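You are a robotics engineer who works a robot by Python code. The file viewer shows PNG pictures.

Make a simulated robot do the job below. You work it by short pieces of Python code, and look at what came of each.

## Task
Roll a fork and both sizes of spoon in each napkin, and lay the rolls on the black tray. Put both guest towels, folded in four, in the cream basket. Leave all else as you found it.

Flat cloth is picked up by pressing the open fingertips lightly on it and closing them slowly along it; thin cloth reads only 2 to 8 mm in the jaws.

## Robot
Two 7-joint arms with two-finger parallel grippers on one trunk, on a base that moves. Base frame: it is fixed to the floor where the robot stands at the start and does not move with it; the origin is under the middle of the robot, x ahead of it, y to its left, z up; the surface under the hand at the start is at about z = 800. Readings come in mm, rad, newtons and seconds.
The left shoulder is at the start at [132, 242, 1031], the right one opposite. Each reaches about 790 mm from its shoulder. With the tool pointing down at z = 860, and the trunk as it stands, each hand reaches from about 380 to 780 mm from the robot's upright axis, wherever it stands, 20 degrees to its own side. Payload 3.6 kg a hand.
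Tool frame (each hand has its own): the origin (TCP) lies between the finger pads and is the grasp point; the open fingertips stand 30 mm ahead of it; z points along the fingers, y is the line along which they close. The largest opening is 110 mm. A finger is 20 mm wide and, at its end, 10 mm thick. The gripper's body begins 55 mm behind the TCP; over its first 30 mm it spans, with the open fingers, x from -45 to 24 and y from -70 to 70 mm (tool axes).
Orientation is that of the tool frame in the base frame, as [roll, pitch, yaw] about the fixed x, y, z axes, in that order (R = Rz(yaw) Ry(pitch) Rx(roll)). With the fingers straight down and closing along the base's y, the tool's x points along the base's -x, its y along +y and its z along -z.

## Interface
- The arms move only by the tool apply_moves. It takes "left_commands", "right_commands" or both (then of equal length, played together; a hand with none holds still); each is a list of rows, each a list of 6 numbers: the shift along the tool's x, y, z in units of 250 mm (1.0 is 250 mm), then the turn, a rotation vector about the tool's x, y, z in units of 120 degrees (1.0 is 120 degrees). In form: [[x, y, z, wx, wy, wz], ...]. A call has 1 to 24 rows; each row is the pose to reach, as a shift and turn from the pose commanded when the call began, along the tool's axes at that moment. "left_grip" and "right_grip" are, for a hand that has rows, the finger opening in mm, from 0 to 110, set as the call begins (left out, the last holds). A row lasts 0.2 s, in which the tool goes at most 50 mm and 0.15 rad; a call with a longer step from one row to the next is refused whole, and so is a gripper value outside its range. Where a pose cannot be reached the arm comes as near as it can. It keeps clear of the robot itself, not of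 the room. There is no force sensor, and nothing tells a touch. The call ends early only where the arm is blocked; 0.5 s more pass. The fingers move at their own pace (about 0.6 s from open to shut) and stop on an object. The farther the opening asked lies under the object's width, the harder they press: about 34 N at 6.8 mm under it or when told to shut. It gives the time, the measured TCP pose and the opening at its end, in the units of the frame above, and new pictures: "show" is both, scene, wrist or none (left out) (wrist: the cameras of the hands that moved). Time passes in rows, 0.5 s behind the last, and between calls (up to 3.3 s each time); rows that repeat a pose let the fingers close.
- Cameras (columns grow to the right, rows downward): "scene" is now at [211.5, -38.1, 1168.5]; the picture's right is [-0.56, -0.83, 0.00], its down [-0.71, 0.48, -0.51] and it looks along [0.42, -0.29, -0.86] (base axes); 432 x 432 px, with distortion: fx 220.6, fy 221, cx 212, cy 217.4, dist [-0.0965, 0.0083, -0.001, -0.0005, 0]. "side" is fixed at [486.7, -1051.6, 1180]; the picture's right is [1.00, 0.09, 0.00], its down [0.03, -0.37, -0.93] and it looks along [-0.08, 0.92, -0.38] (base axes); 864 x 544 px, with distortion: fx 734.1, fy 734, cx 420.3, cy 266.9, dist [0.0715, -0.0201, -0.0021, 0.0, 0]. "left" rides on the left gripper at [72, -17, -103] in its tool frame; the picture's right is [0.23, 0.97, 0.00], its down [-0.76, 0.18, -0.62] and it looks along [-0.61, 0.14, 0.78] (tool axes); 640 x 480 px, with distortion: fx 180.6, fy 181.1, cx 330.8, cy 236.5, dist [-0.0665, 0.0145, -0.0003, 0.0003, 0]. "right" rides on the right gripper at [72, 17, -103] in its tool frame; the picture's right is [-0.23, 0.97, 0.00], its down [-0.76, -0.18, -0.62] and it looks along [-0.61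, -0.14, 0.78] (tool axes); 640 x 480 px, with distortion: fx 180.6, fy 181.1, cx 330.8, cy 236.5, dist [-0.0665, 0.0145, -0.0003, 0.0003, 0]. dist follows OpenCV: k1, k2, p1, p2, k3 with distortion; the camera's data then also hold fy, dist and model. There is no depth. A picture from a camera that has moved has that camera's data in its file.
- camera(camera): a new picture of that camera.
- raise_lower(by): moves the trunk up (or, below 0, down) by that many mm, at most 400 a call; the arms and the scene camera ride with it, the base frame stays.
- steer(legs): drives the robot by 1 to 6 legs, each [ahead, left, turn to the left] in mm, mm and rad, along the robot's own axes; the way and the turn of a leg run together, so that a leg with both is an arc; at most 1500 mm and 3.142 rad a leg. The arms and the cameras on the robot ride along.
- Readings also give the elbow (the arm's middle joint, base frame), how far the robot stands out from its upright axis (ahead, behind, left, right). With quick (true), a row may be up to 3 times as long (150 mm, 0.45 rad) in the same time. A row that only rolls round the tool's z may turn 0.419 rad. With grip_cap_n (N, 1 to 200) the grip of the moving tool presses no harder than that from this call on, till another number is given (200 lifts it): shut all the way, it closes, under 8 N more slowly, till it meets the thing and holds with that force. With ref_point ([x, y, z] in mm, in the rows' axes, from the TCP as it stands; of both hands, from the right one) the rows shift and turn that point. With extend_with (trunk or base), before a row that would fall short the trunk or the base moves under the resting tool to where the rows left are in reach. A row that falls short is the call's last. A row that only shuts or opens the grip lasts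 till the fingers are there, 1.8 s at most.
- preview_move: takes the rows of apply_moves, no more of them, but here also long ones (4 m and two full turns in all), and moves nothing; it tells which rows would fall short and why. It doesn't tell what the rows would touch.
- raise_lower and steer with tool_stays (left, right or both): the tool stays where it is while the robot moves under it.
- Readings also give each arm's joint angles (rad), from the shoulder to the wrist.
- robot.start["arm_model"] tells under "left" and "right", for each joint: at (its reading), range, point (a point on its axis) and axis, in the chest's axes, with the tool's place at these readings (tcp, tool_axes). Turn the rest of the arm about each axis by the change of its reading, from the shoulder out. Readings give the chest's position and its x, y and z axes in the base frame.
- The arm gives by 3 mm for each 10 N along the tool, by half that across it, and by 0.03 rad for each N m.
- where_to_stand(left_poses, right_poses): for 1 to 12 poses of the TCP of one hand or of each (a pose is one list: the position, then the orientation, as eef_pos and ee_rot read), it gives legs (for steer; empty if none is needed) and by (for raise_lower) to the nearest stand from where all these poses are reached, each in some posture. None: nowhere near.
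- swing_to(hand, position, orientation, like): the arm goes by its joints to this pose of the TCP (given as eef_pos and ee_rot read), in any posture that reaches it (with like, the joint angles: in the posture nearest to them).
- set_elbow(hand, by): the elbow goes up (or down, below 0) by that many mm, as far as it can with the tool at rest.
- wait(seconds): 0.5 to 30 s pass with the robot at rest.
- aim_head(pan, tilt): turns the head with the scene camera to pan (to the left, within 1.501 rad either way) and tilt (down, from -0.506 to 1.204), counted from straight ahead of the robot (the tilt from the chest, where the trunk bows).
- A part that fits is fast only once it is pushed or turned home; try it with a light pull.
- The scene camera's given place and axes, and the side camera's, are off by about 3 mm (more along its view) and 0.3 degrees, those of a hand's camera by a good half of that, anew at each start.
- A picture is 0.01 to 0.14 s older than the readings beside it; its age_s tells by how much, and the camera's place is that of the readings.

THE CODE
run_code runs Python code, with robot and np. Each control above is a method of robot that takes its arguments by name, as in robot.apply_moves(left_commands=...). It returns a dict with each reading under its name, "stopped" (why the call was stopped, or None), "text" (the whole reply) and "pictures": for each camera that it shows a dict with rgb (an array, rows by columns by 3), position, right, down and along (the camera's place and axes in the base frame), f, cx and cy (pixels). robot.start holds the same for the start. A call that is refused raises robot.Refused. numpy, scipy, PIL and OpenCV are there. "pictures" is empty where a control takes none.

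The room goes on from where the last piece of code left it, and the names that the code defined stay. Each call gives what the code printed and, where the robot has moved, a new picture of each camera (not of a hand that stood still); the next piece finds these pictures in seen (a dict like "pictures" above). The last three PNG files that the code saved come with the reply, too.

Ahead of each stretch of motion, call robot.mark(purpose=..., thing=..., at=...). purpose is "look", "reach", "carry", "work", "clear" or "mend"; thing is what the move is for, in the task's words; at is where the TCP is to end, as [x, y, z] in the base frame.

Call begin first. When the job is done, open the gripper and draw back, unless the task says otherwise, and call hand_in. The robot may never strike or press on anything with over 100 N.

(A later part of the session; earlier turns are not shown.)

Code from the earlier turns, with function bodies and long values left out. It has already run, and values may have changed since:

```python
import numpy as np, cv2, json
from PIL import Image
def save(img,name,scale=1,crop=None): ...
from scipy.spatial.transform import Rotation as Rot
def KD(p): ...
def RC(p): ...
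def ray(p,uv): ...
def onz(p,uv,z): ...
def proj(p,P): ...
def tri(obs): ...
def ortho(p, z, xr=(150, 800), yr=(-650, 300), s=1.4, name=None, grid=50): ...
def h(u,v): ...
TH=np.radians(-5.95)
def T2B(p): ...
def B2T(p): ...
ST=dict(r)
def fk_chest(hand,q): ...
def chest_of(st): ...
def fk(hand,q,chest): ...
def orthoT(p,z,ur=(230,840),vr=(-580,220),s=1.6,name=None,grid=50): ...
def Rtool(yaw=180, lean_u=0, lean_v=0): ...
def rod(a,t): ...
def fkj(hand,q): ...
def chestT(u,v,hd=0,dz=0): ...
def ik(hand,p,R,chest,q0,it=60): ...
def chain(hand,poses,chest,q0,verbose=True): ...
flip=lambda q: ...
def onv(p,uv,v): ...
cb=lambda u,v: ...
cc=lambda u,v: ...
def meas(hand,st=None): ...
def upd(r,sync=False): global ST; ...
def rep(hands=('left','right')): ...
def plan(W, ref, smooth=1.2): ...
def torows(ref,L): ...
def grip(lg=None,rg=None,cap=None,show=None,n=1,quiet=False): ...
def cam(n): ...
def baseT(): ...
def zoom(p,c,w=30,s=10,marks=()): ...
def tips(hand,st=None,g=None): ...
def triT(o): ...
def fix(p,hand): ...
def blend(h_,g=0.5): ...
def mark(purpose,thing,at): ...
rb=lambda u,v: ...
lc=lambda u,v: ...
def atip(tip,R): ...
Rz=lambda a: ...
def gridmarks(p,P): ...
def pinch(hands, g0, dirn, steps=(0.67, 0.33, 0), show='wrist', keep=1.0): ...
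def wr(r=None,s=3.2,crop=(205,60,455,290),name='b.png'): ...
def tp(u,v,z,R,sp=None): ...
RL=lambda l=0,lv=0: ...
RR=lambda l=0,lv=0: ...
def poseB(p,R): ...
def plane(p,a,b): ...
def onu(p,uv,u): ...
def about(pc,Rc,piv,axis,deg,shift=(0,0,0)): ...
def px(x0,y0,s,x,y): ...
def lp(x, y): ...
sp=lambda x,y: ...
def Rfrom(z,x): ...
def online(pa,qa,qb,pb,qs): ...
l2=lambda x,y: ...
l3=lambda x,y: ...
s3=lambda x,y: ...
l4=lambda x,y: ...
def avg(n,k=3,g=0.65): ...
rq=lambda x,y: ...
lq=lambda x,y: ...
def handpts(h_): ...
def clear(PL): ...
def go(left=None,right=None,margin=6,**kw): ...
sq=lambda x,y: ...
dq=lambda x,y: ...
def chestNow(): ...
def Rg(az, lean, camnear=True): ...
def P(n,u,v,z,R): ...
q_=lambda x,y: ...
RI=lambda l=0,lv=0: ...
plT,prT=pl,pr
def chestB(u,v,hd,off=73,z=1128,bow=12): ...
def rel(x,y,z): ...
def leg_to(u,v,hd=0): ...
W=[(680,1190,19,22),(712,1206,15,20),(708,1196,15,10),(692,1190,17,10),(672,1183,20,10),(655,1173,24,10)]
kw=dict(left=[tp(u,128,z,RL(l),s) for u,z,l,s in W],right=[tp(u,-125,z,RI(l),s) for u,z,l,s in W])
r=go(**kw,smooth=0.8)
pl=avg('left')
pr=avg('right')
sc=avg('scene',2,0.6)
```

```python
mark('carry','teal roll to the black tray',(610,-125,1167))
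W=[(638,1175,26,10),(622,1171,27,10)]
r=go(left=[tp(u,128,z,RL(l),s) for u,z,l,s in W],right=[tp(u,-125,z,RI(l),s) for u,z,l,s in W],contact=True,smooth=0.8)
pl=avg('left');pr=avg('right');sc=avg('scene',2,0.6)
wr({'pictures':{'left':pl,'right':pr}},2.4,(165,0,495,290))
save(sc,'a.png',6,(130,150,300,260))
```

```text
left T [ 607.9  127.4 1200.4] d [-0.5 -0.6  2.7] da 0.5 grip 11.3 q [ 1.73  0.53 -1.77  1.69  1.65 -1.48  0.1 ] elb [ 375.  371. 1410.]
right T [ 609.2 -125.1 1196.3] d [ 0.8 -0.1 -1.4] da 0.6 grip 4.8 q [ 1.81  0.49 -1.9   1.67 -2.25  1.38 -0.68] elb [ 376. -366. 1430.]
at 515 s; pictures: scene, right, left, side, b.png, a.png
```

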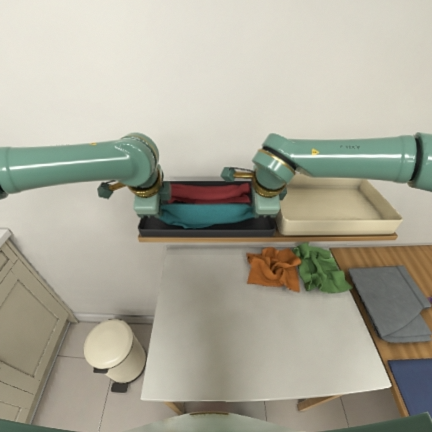

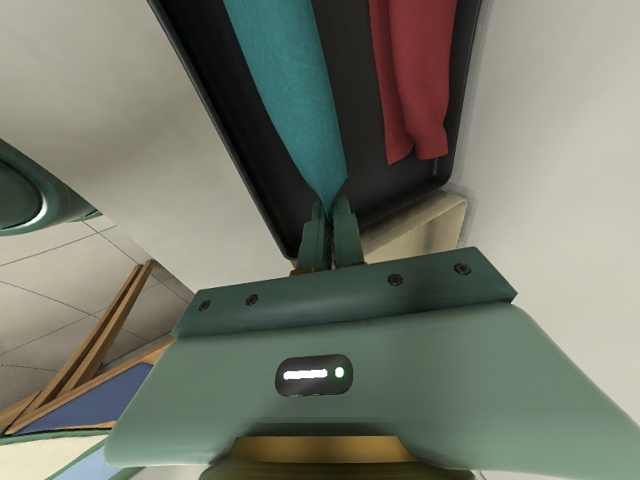

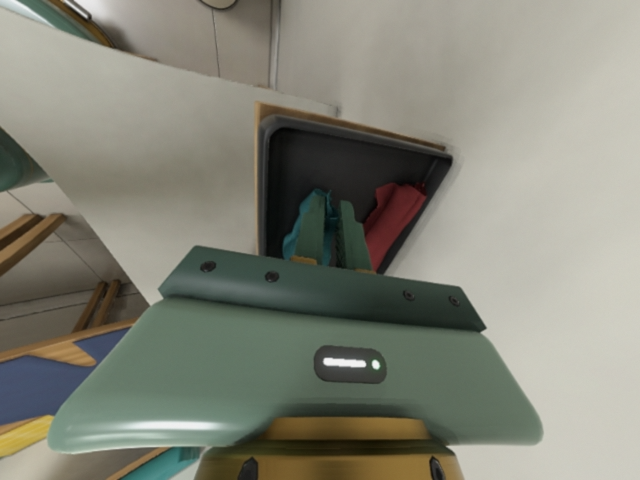

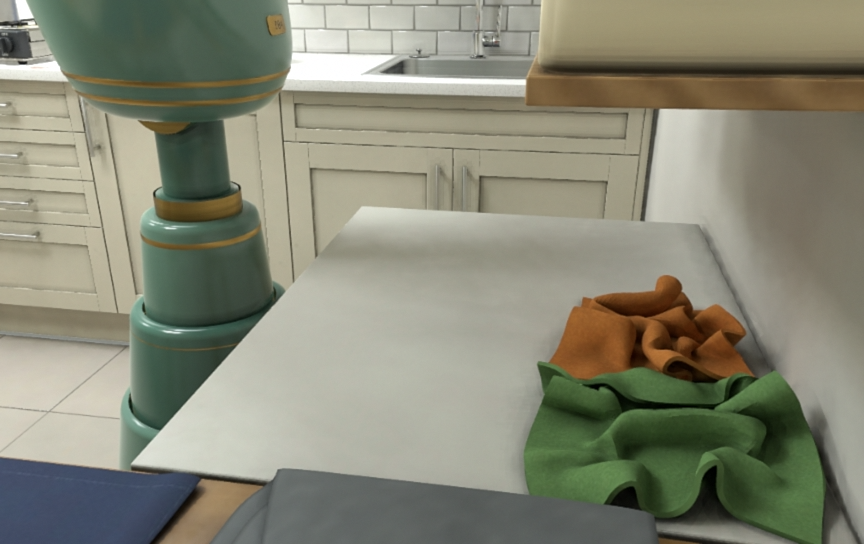

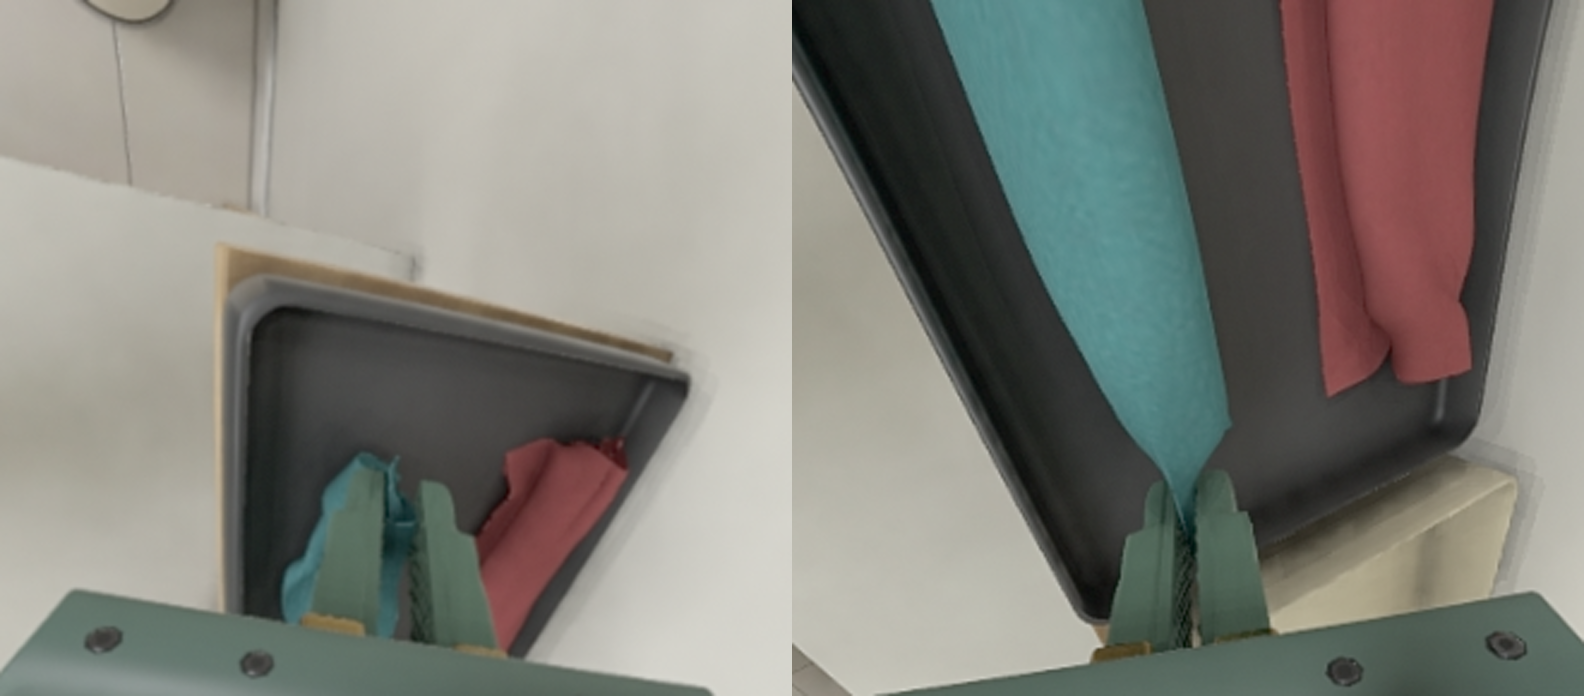

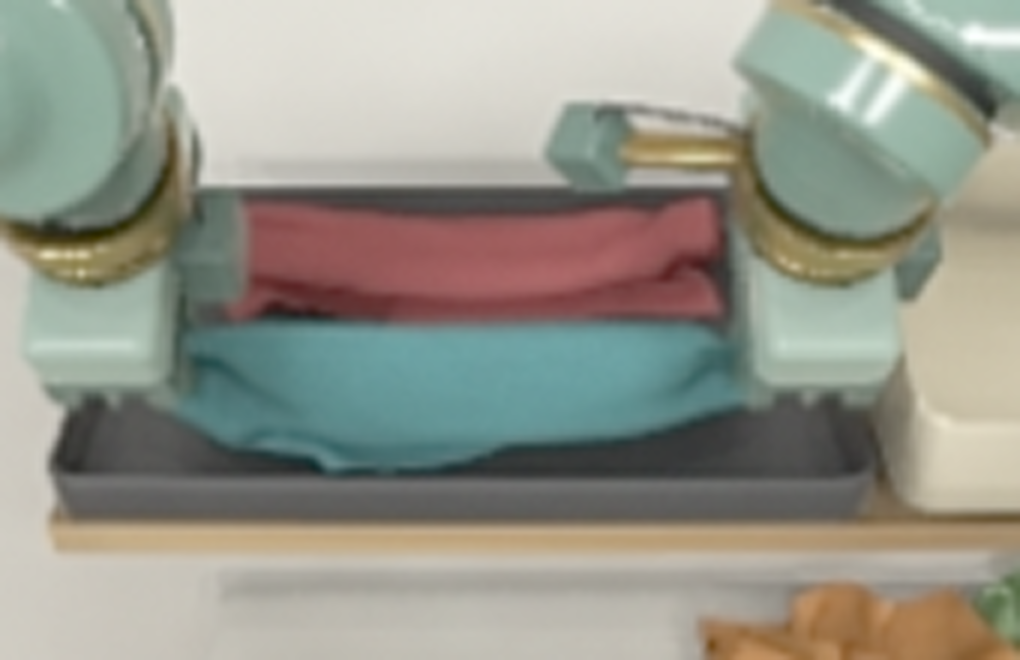

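```python
W=[(624,1155,29,10),(628,1141.5,30,8)]
r=go(left=[tp(u,128,z,RL(l),s) for u,z,l,s in W],right=[tp(u,-125,z,RI(l),s) for u,z,l,s in W],contact=True,smooth=0.8)
print(tips('left',g=28)[:,2].min(),tips('right',g=24)[:,2].min())
mark('clear','teal roll',(612,-150,1172))
r=grip(26,22)
print(tips('left')[:,2].min(),tips('right')[:,2].min())
r=go(left=[tp(628,152,1146,RL(29),12)],right=[tp(628,-150,1146,RI(29),12)],contact=True)
pl=avg('left');pr=avg('right');sc=avg('scene',2,0.6)
wr({'pictures':{'left':pl,'right':pr}},2.4,(165,0,495,290))
save(sc,'a.png',6,(130,150,300,260))
```

```text
left T [ 612.3  128.3 1167.5] d [-0.7  0.3  0. ] da 0.3 grip 11.3 q [ 1.66  0.54 -1.79  1.7   1.49 -1.42  0.13] elb [ 377.  373. 1388.]
right T [ 612.6 -125.1 1167.4] d [-0.4 -0.1 -0.1] da 0.1 grip 4.8 q [ 1.75  0.49 -1.92  1.7  -2.37  1.32 -0.58] elb [ 383. -369. 1412.]
1129.506969593624 1130.4092811889936
left T [ 612.4  128.6 1167.1] d [-0.6  0.6 -0.4] da 0.3 grip 26.2 q [ 1.65  0.54 -1.79  1.7   1.47 -1.41  0.14] elb [ 372.  376. 1386.]
right T [ 612.9 -125.2 1167.9] d [-0.1 -0.2  0.4] da 0.1 grip 21.7 q [ 1.76  0.49 -1.92  1.69 -2.37  1.32 -0.58] elb [ 383. -369. 1412.]
1129.5395659383364 1131.4842748043989
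left T [ 611.3  153.  1173.3] d [-2.1  1.   1.1] da 0.3 grip 26.2 q [ 1.66  0.6  -1.78  1.72  1.51 -1.41  0.07] elb [ 365.  390. 1387.]
right T [ 613.5 -150.7 1173.5] d [ 0.1 -0.7  1.3] da 0.3 grip 21.7 q [ 1.77  0.56 -1.92  1.7  -2.34  1.3  -0.64] elb [ 371. -387. 1412.]
at 519 s; pictures: scene, right, left, side, b.png, a.png
```

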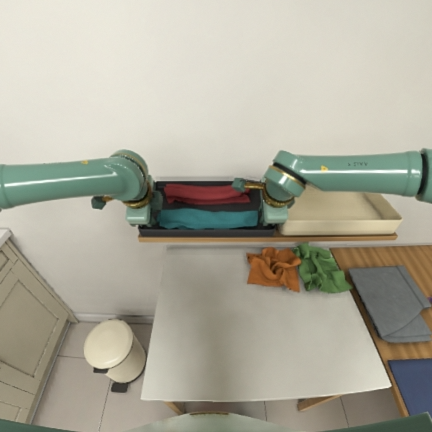

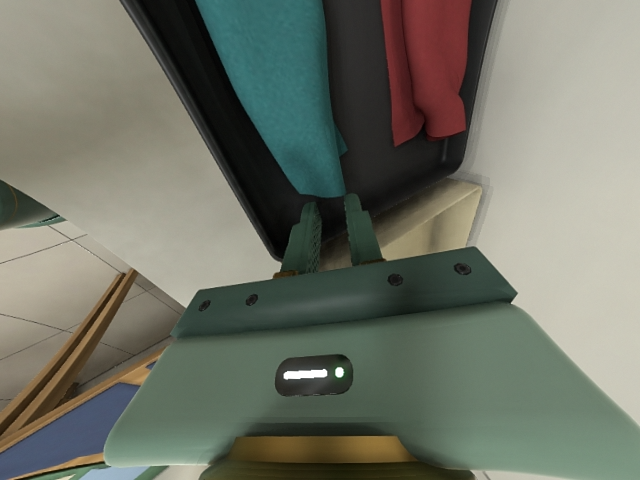

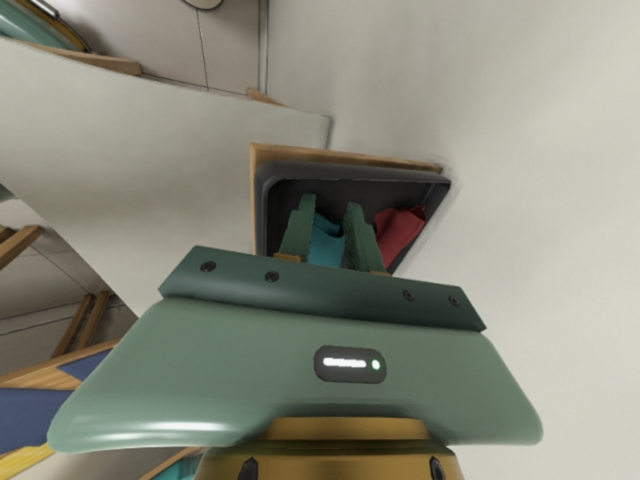

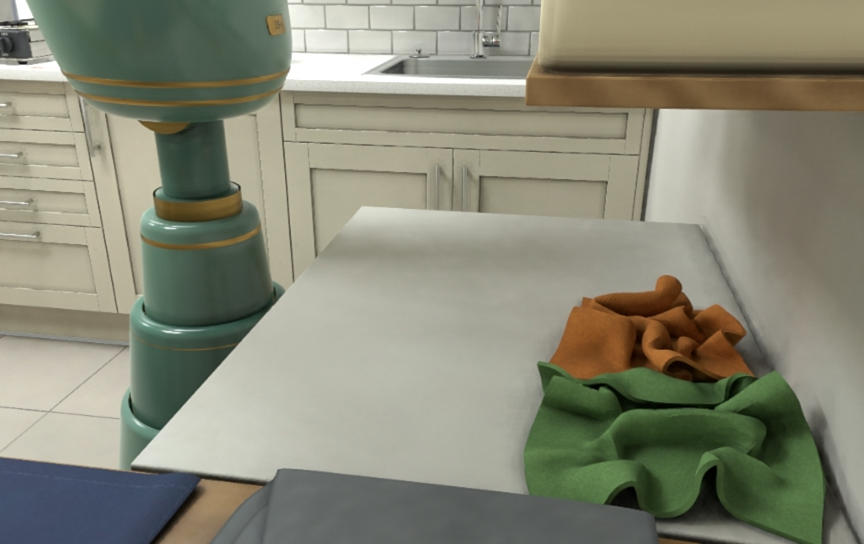

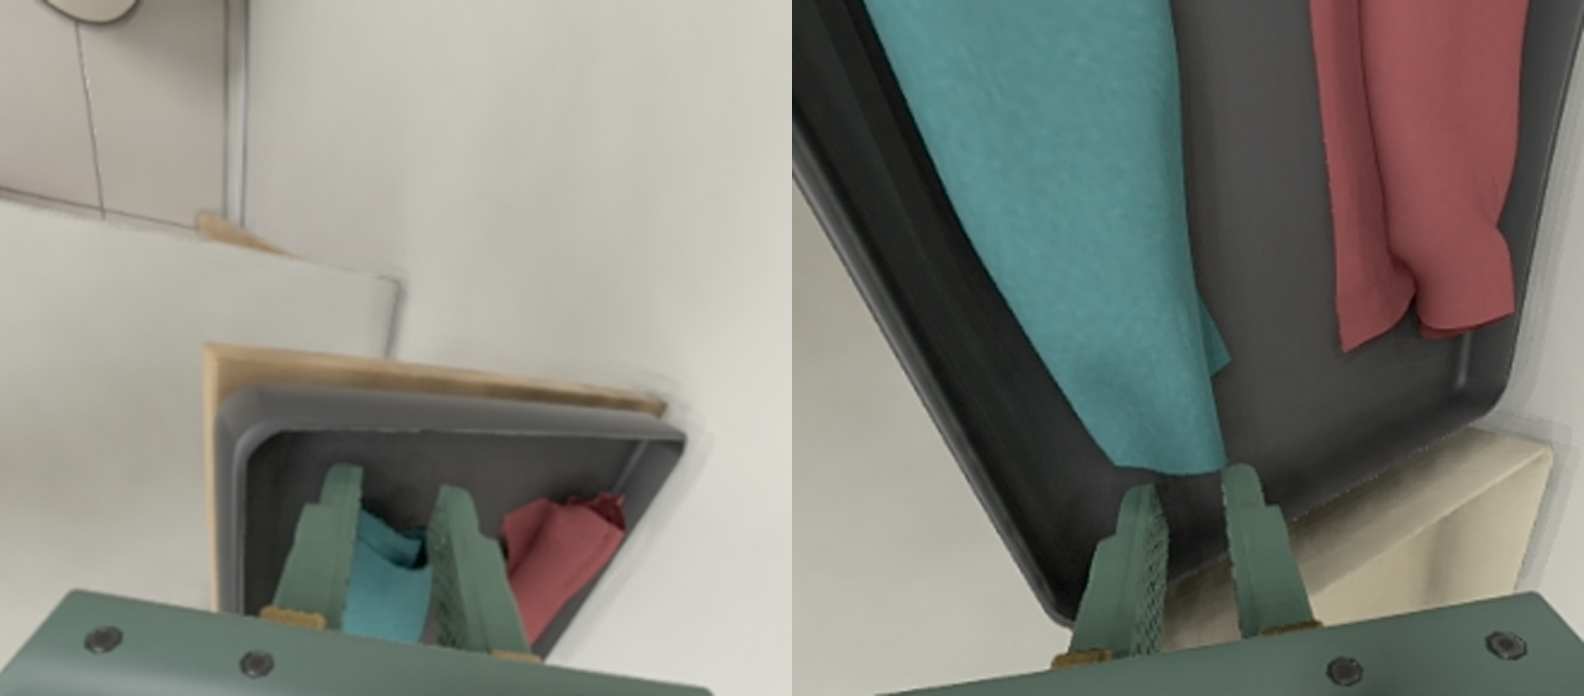

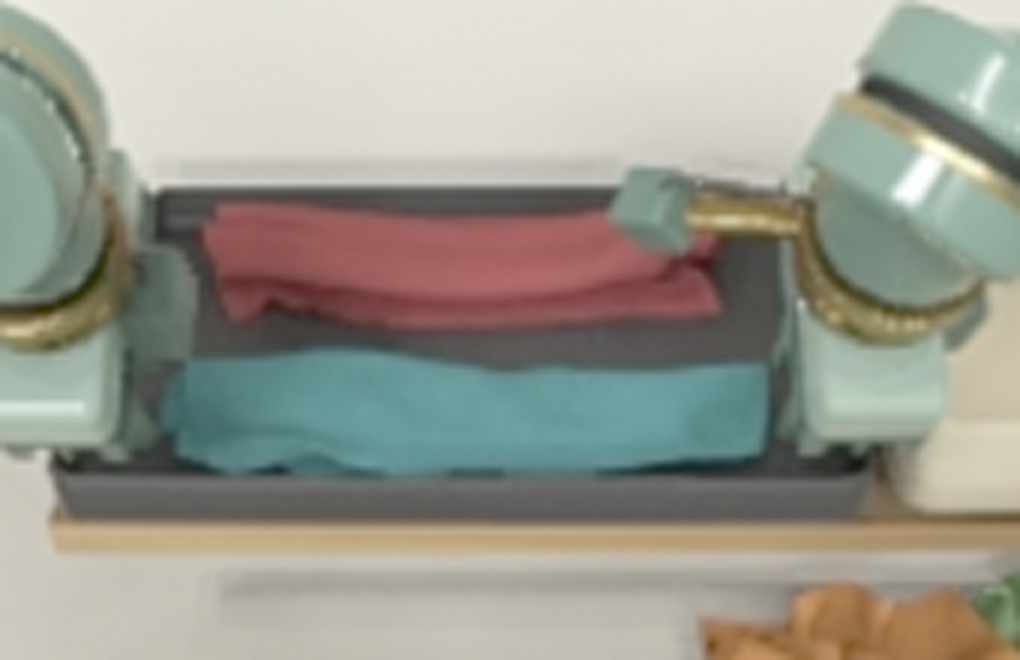

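```python
pl=avg('left',5,0.55);pr=avg('right',5,0.55);sc=avg('scene',6,0.6)
save(pr,'a.png',6,(350,0,500,180));save(pl,'b.png',10,(350,185,440,285));save(sc,'c.png',11,(155,175,260,215))
```

```text
at 519 s; pictures: a.png, b.png, c.png
```

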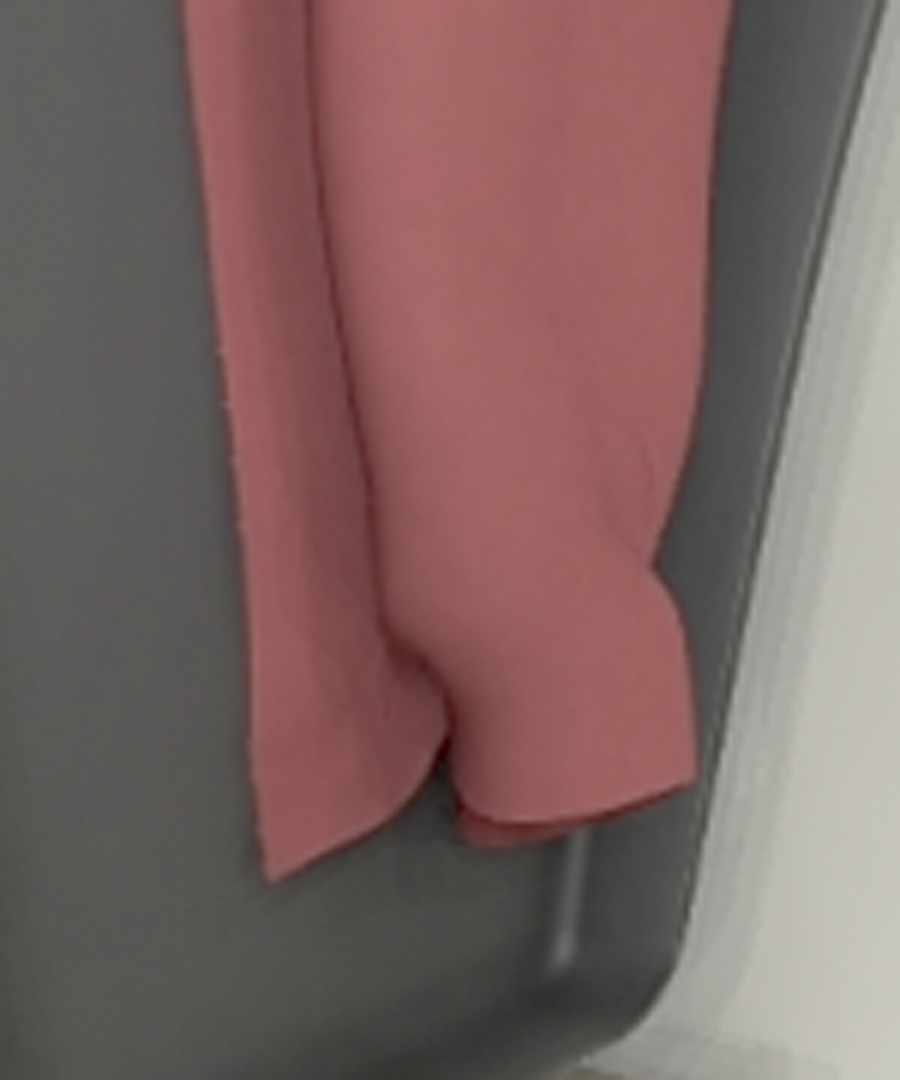

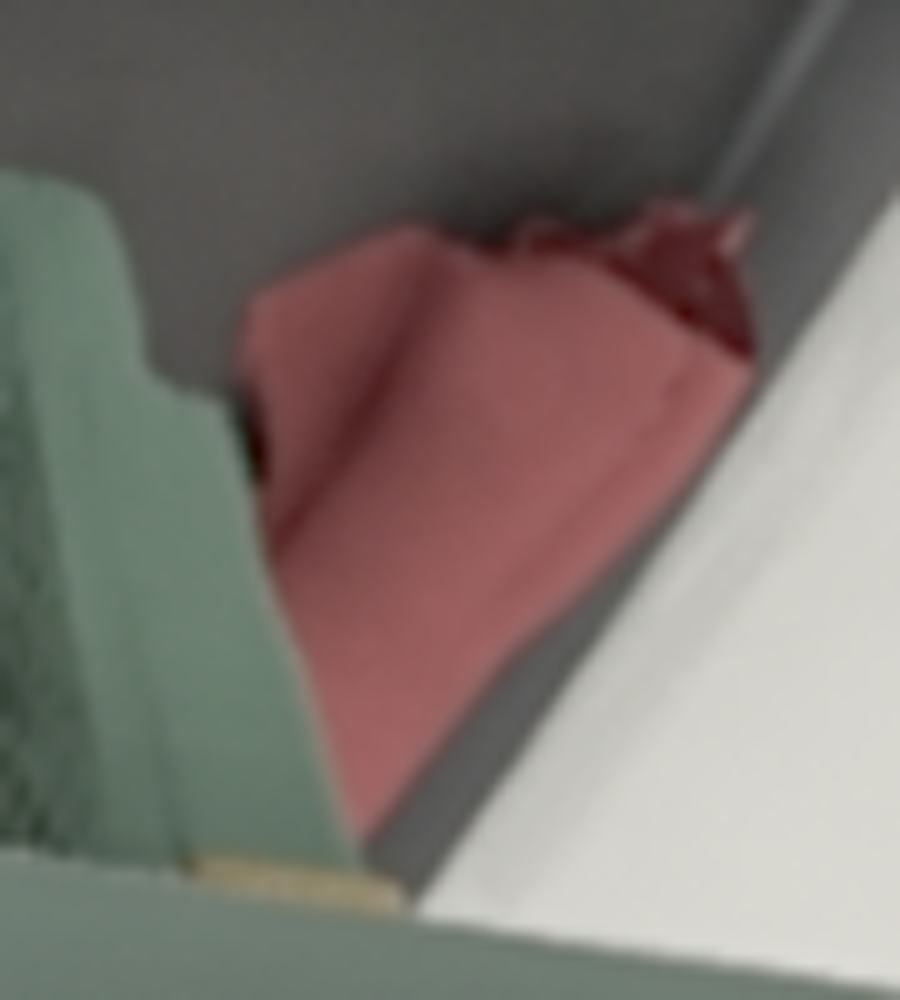

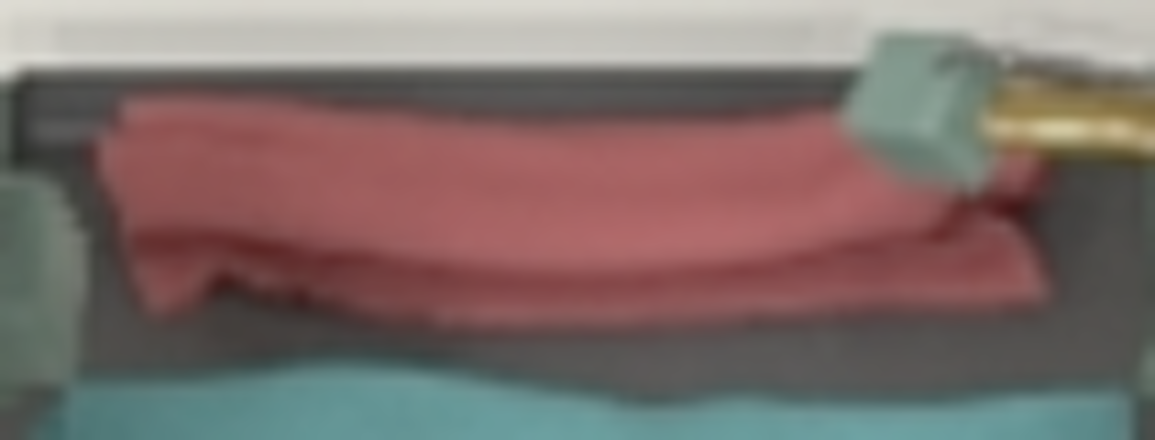

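```python
sc=avg('scene',6,0.7);sd=avg('side',4,0.7)
orthoT(sc,810,(560,850),(-580,-100),2.6,'o1.png',20)
save(sd,'a.png',4,(510,260,840,544))
try:
    orthoT(plT,810,(560,850),(-580,-100),2.6,'o2.png',20)
except Exception as e: print(e)
```

```text
at 519 s; pictures: o1.png, a.png, o2.png
```

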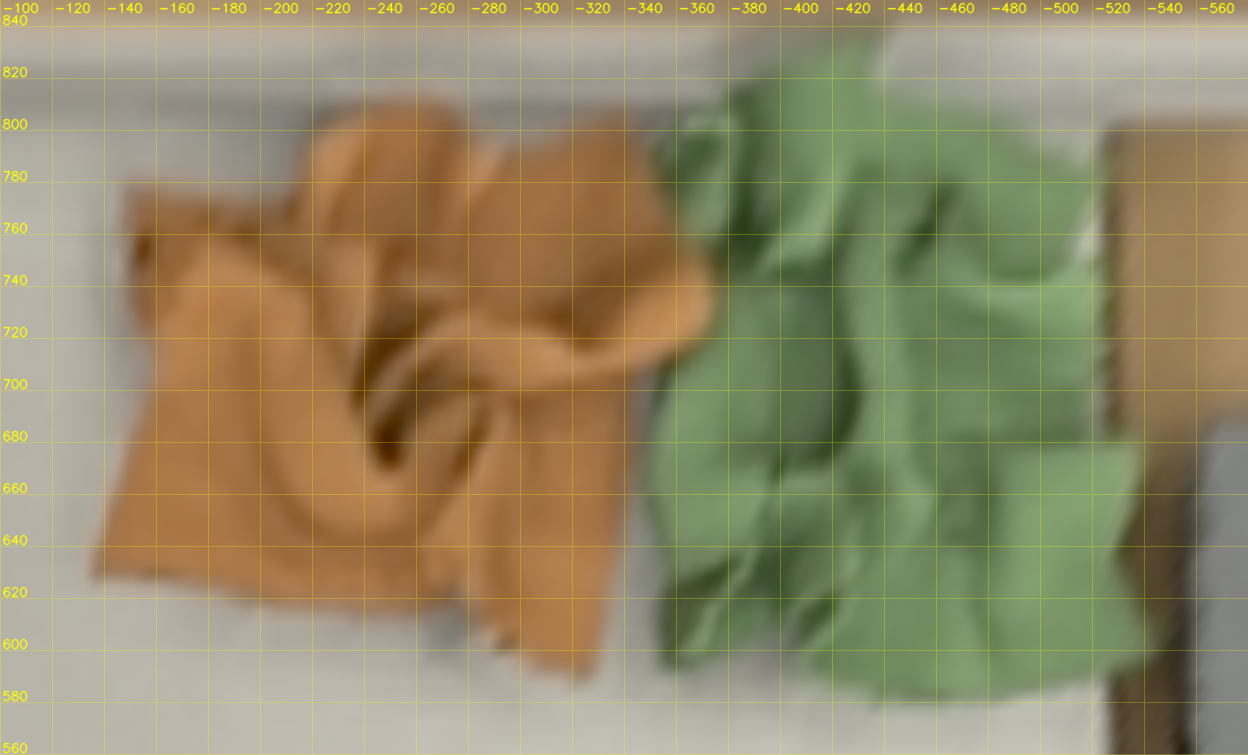

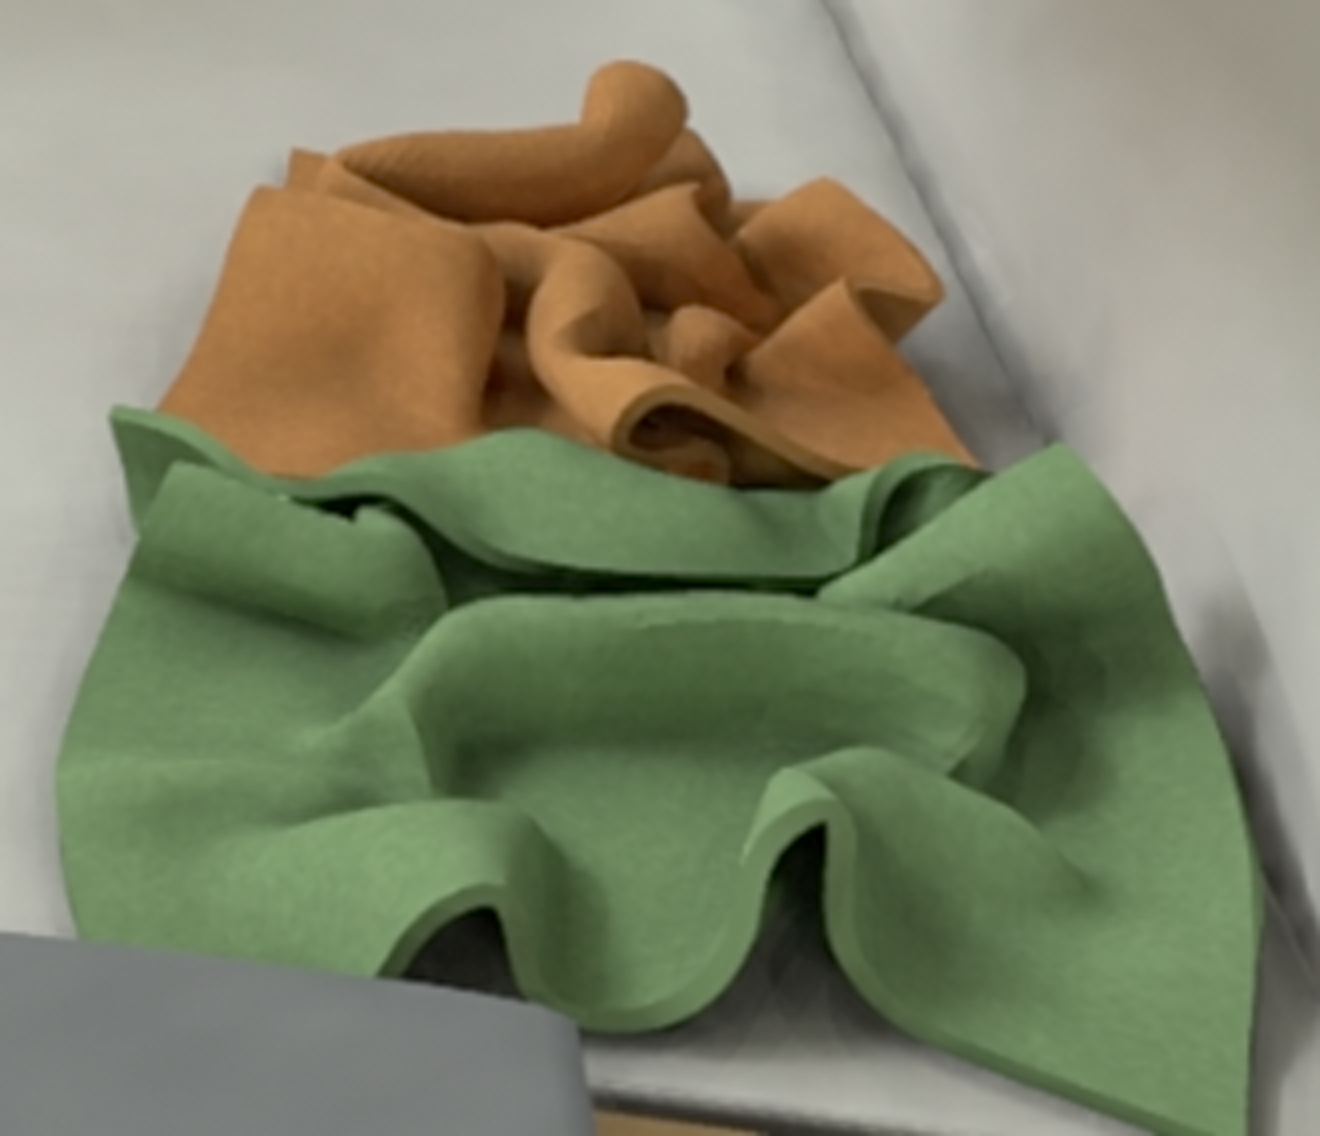

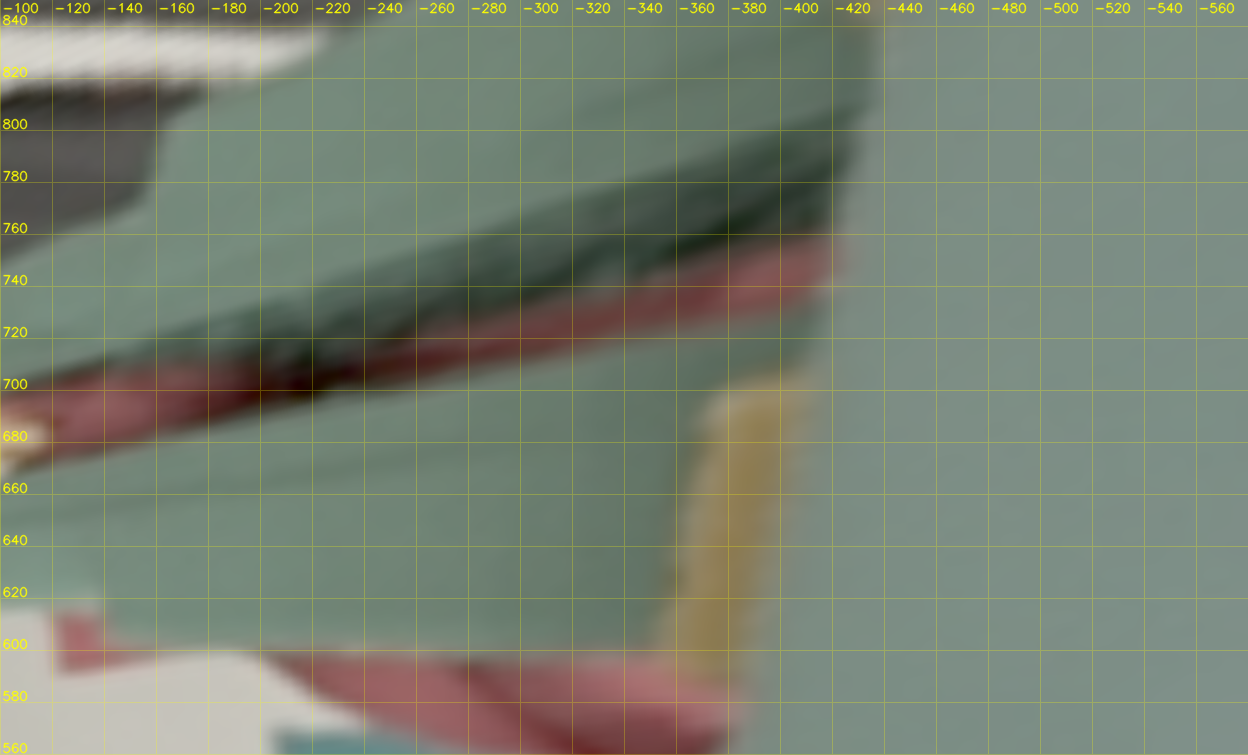

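```python
ql=np.array(ST['left_joint angles']);qr=np.array(ST['right_joint angles'])
def chestZ(u,v,hd,z):
    off=np.interp(z,[1037,1128,1378],[116,73,13]);bow=np.interp(z,[1037,1128,1378],[18.3,12,2])
    return chestB(u,v,hd,off,z,bow)
print(chestNow()[1].round(2))
cT=chestZ(-30,-210,0,1080)
def seq(Rf,v0,u0,v1):
    return [P('pre',450,v1,915,Rf(10)),P('pinch',u0,v0,801,Rf(6)),P('out',480,v1,820,Rf(10)),P('hang',380,v1,1110,Rf(0)),P('touch',340,v1,1075,Rf(0)),P('half',505,v1,905,Rf(10)),P('back',400,v1,890,Rf(30)),P('end',350,v1,820,Rf(45))]
print('left');chain('left',seq(RL,-152,660,-95),cT,ql)
print('right flipped RI');chain('right',seq(RI,-318,620,-375),cT,qr)
print('right unflipped RR');chain('right',seq(RR,-318,620,-375),cT,np.r_[qr[:4],qr[4]+np.pi,-qr[5],qr[6]]);
```

```text
[[ 1.   -0.    0.03]
 [ 0.    1.    0.  ]
 [-0.03 -0.    1.  ]]
left
l pre            err    0   0 q [ 2.1  0.6 -1.7  2.1  2.2 -1.8  0.4] elb [ 346.  187. 1150.] wr [ 412.  -95. 1132.]
l pinch          err    0   0 q [ 1.7  0.  -1.6  0.7  2.  -1.7 -0.4] elb [ 395.    5. 1046.] wr [ 637. -152. 1020.]
l out            err    0   0 q [ 1.9  0.6 -1.7  2.   1.9 -1.7  0.4] elb [ 360.  180. 1076.] wr [ 442.  -95. 1037.]
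l hang           err   74   3 q [ 2.4  0.6 -1.6  1.9  2.7 -2.   0.4] elb [ 314.  182. 1225.] wr [ 405.  -90. 1263.]
l touch          err   32   7 q [ 2.4  0.6 -1.5  2.2  2.7 -1.9  0.6] elb [ 306.  195. 1225.] wr [ 329.  -91. 1264.]
l half           err    0   0 q [ 2.   0.6 -1.6  1.9  2.1 -1.9  0.3] elb [ 361.  174. 1110.] wr [ 467.  -95. 1122.]
l back           err   58   7 q [ 2.2  0.4 -1.9  2.2  1.9 -1.7  0.8] elb [ 363.  141. 1168.] wr [ 355. -139. 1092.]
l end            err  100  10 q [ 2.2 -0.3 -2.4  2.2  1.5 -1.7  1.7] elb [ 366.  -75. 1162.] wr [ 250. -201.  929.]
right flipped RI
r pre            err    0   0 q [ 2.2  0.8 -1.8  2.1 -2.   1.7 -0.7] elb [ 315. -647. 1157.] wr [ 412. -375. 1132.]
r pinch          err    0   0 q [ 1.9  0.3 -1.9  1.2 -1.9  1.5 -1.1] elb [ 392. -513. 1081.] wr [ 597. -318. 1020.]
r out            err    0   0 q [ 2.   0.7 -1.9  2.  -2.2  1.5 -0.7] elb [ 336. -634. 1111.] wr [ 442. -375. 1037.]
r hang           err    0   0 q [ 2.6  0.7 -1.7  1.9 -1.6  2.2 -1.1] elb [ 264. -631. 1259.] wr [ 380. -375. 1330.]
r touch          err    0   0 q [ 2.6  0.8 -1.6  2.1 -1.6  2.1 -0.9] elb [ 263. -649. 1241.] wr [ 340. -375. 1295.]
r half           err    0   0 q [ 2.2  0.7 -1.9  1.9 -2.   1.6 -0.9] elb [ 330. -628. 1157.] wr [ 467. -375. 1122.]
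r back           err   63   7 q [ 2.5  0.6 -2.2  2.3 -2.1  1.3 -0.2] elb [ 317. -595. 1229.] wr [ 368. -343. 1094.]
r end            err  112  13 q [ 2.4 -0.3 -2.5  2.3 -2.5  1.4  0.8] elb [ 350. -343. 1201.] wr [ 270. -254.  937.]
right unflipped RR
r pre            err    0   0 q [ 2.1  0.8 -1.7  2.1  2.2 -1.8  0.3] elb [ 319. -649. 1140.] wr [ 412. -375. 1132.]
r pinch          err    0   0 q [ 1.8  0.3 -1.6  1.2  2.  -1.7 -0.2] elb [ 390. -518. 1052.] wr [ 597. -318. 1020.]
r out            err    0   0 q [ 1.9  0.7 -1.7  2.   1.9 -1.7  0.2] elb [ 334. -641. 1078.] wr [ 442. -375. 1037.]
r hang           err   74   3 q [ 2.5  0.7 -1.7  2.   2.7 -2.   0.3] elb [ 289. -640. 1219.] wr [ 405. -378. 1264.]
r touch          err   63   1 q [ 2.5  0.8 -1.7  2.2  2.7 -1.9  0.4] elb [ 281. -652. 1213.] wr [ 368. -377. 1239.]
r half           err    0   0 q [ 2.1  0.7 -1.7  1.9  2.1 -1.8  0.2] elb [ 334. -632. 1129.] wr [ 467. -375. 1122.]
r back           err   63   7 q [ 2.5  0.5 -2.2  2.3  1.8 -1.3  0.5] elb [ 314. -589. 1238.] wr [ 368. -344. 1094.]
r end            err  117  10 q [ 2.2 -0.2 -2.5  2.3  1.3 -1.6  1.7] elb [ 376. -377. 1163.] wr [ 270. -273.  914.]
at 519 s; pictures: none, as the robot has not moved
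```

```python
mark('reach','orange guest towel',(610,-318,870))
r=go(left=[tp(618,152,1180,RL(27),24),tp(560,135,1210,RL(18)),tp(505,110,1205,RL(10))],right=[tp(618,-150,1180,RI(27),24),tp(560,-128,1210,RI(18)),tp(505,-100,1205,RI(10))],contact=True)
sc=avg('scene',4,0.7);save(sc,'a.png',8,(135,165,285,250))
pl=avg('left',3,0.55);pr=avg('right',3,0.55)
orthoT(pl,1140,(560,830),(-40,200),3,'o1.png',20);orthoT(pr,1140,(560,830),(-200,40),3,'o2.png',20)
Image.fromarray(np.hstack([np.array(Image.open('o1.png')),np.array(Image.open('o2.png'))])).save('b.png')
r=upd(robot.steer(legs=[leg_to(5,-212,0)]),sync=True);print(r['stopped'],baseT());rep()
if not r['stopped'] and max(meas('left')[0][0],meas('right')[0][0])<455:
    r=upd(robot.raise_lower(by=-250),sync=True);print(r['stopped'],chestNow()[0].round());rep()
sc=avg('scene',4,0.7);orthoT(sc,805,(560,850),(-580,-100),2.6,'o1.png',20);
```

```text
left T [ 501.7  109.1 1233.2] d [ 1.9 -0.9 -1.3] da 0.4 grip 26.2 q [ 1.91  0.55 -1.8   1.9   2.12 -1.65  0.26] elb [ 361.  378. 1457.]
right T [ 499.7  -99.7 1235.2] d [-0.1  0.3  0.7] da 0.1 grip 21.7 q [ 1.93  0.5  -1.82  1.88 -1.98  1.62 -0.7 ] elb [ 371. -368. 1464.]
None (np.float64(2.547491913873853), np.float64(-204.83945002110494), np.float64(-0.4098315259521375))
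left T [ 440.7  -93.7 1234.8] d [0. 0. 0.] da 0.0 grip 26.2 q [ 1.91  0.55 -1.8   1.9   2.12 -1.65  0.25] elb [ 306.  174. 1456.]
right T [ 439.8 -303.4 1234.8] d [0. 0. 0.] da 0.0 grip 21.7 q [ 1.93  0.5  -1.82  1.87 -1.98  1.62 -0.7 ] elb [ 305. -573. 1464.]
None [  78. -206. 1129.]
left T [441.3 -95.3 985.3] d [0. 0. 0.] da 0.0 grip 26.2 q [ 2.12  0.6  -1.79  2.14  2.12 -1.67  0.45] elb [ 354.  186. 1212.]
right T [ 439.9 -304.1  986.1] d [0. 0. 0.] da 0.0 grip 21.7 q [ 2.09  0.55 -1.75  2.11 -2.04  1.7  -0.54] elb [ 361. -585. 1208.]
at 527 s; pictures: scene, right, left, side, o2.png, b.png, o1.png
```

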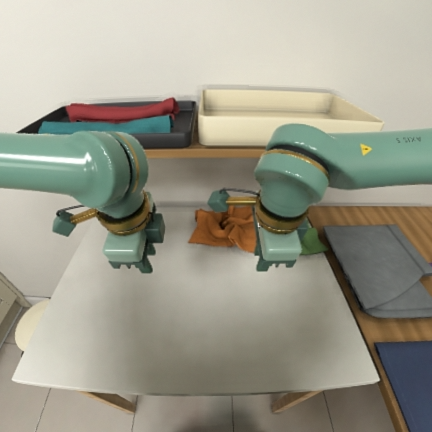

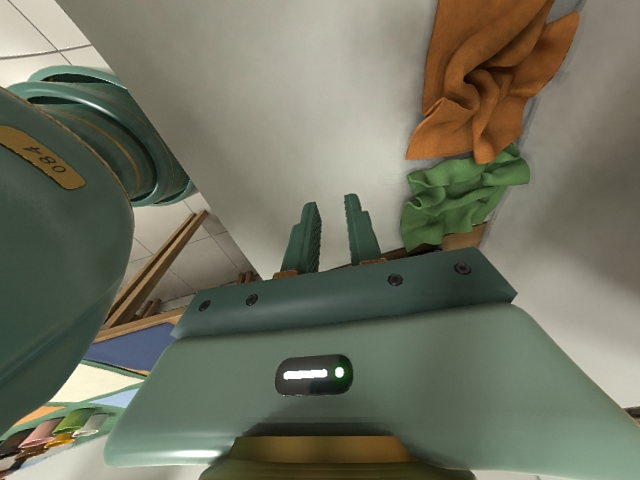

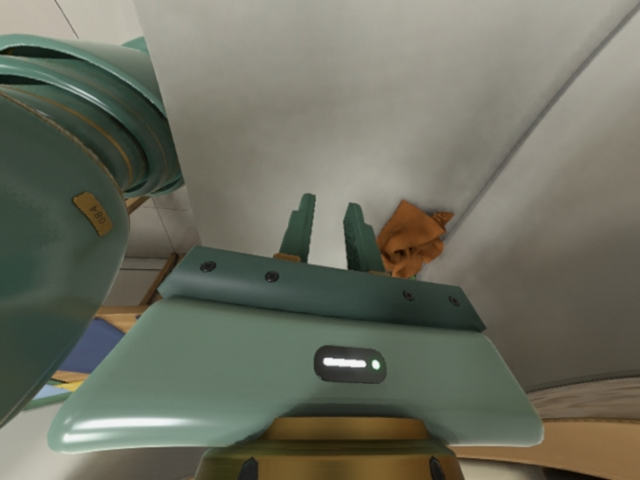

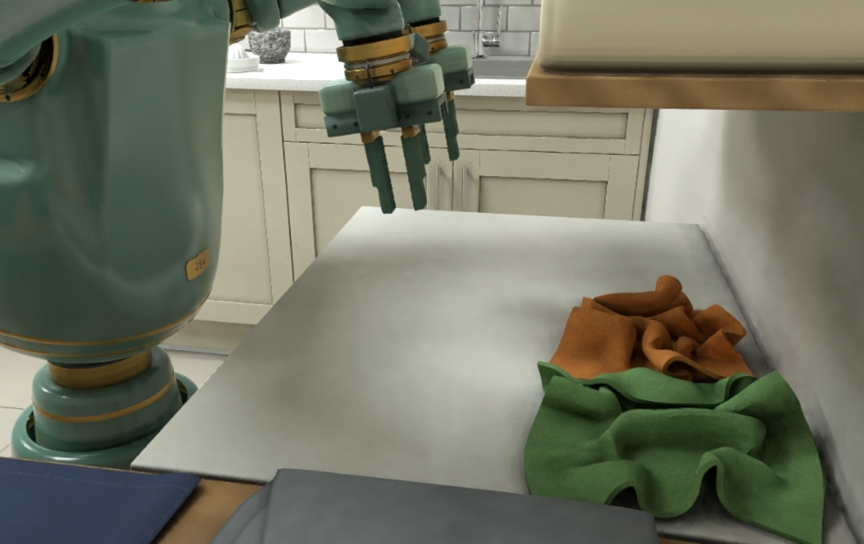

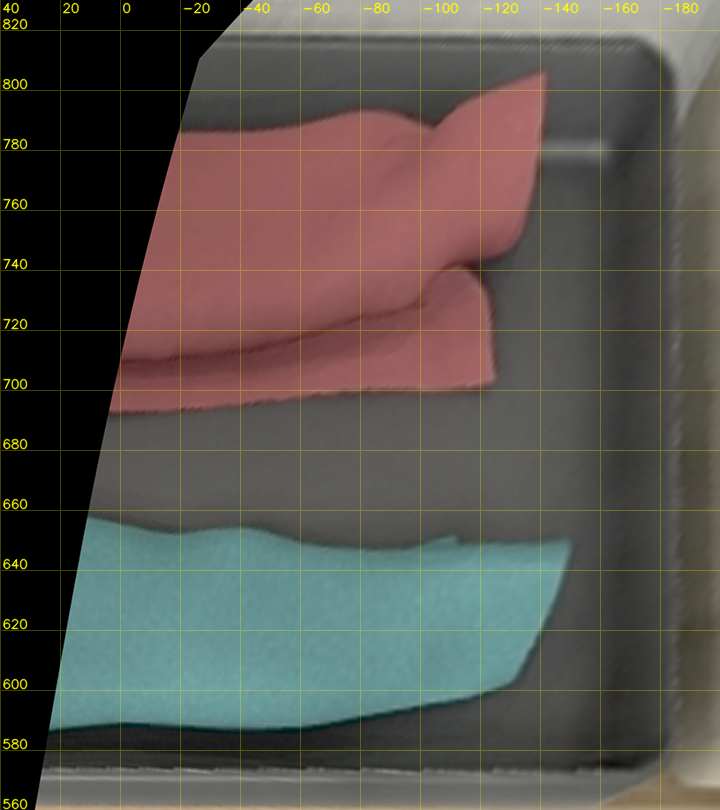

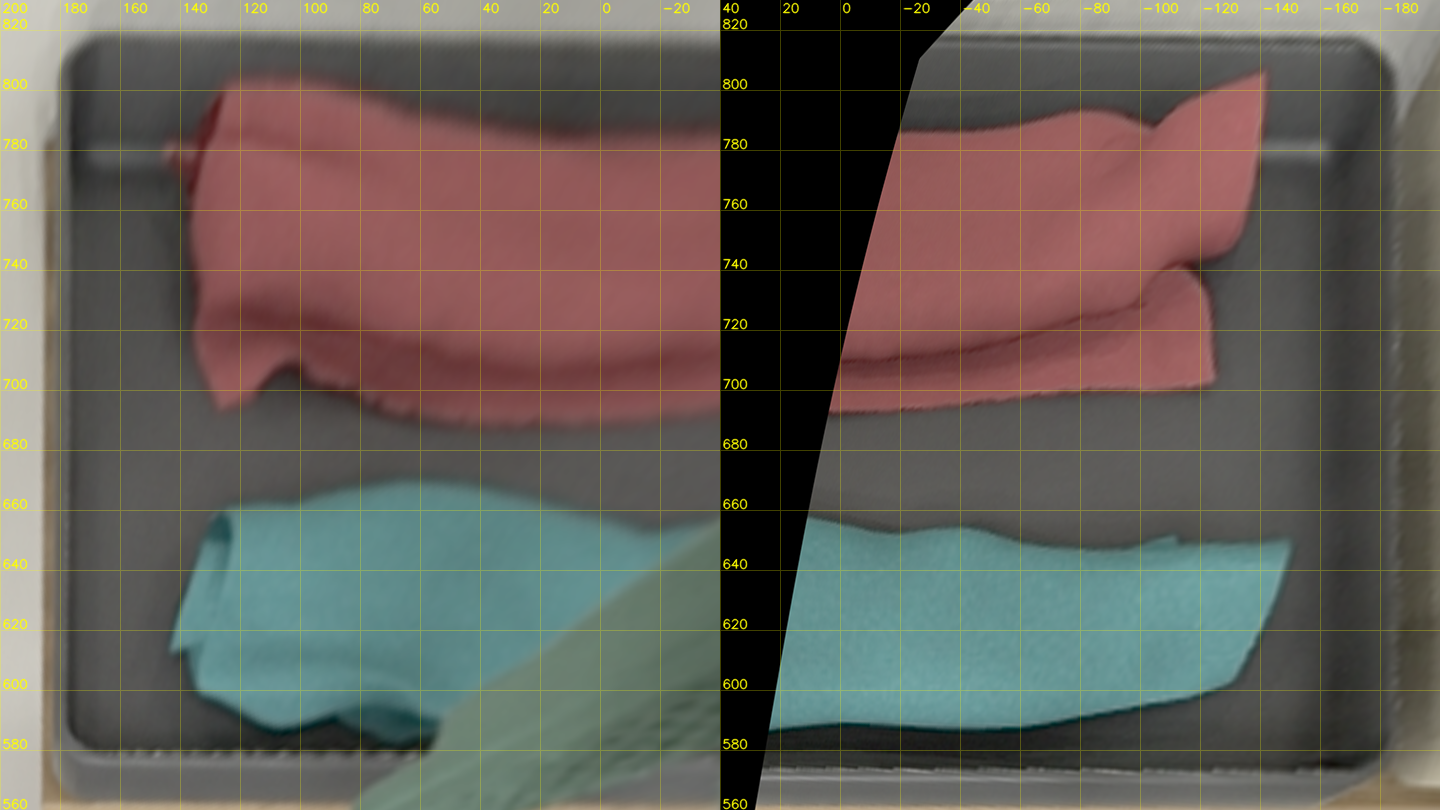

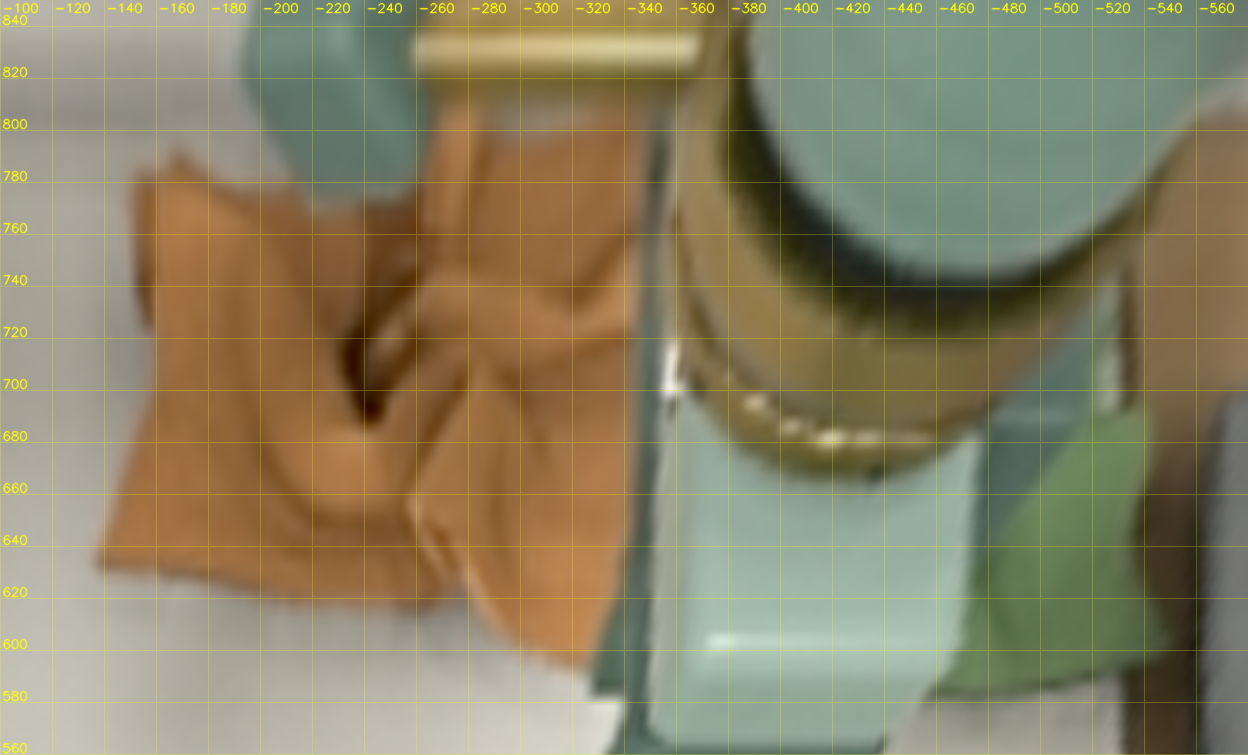

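```python
pl=avg('left',3,0.65);pr=avg('right',3,0.65)
orthoT(pr,803,(560,830),(-400,-110),4,'o1.png',10)
save(pr,'a.png',5,(385,0,590,260))
```

```text
at 527 s; pictures: o1.png, a.png
```

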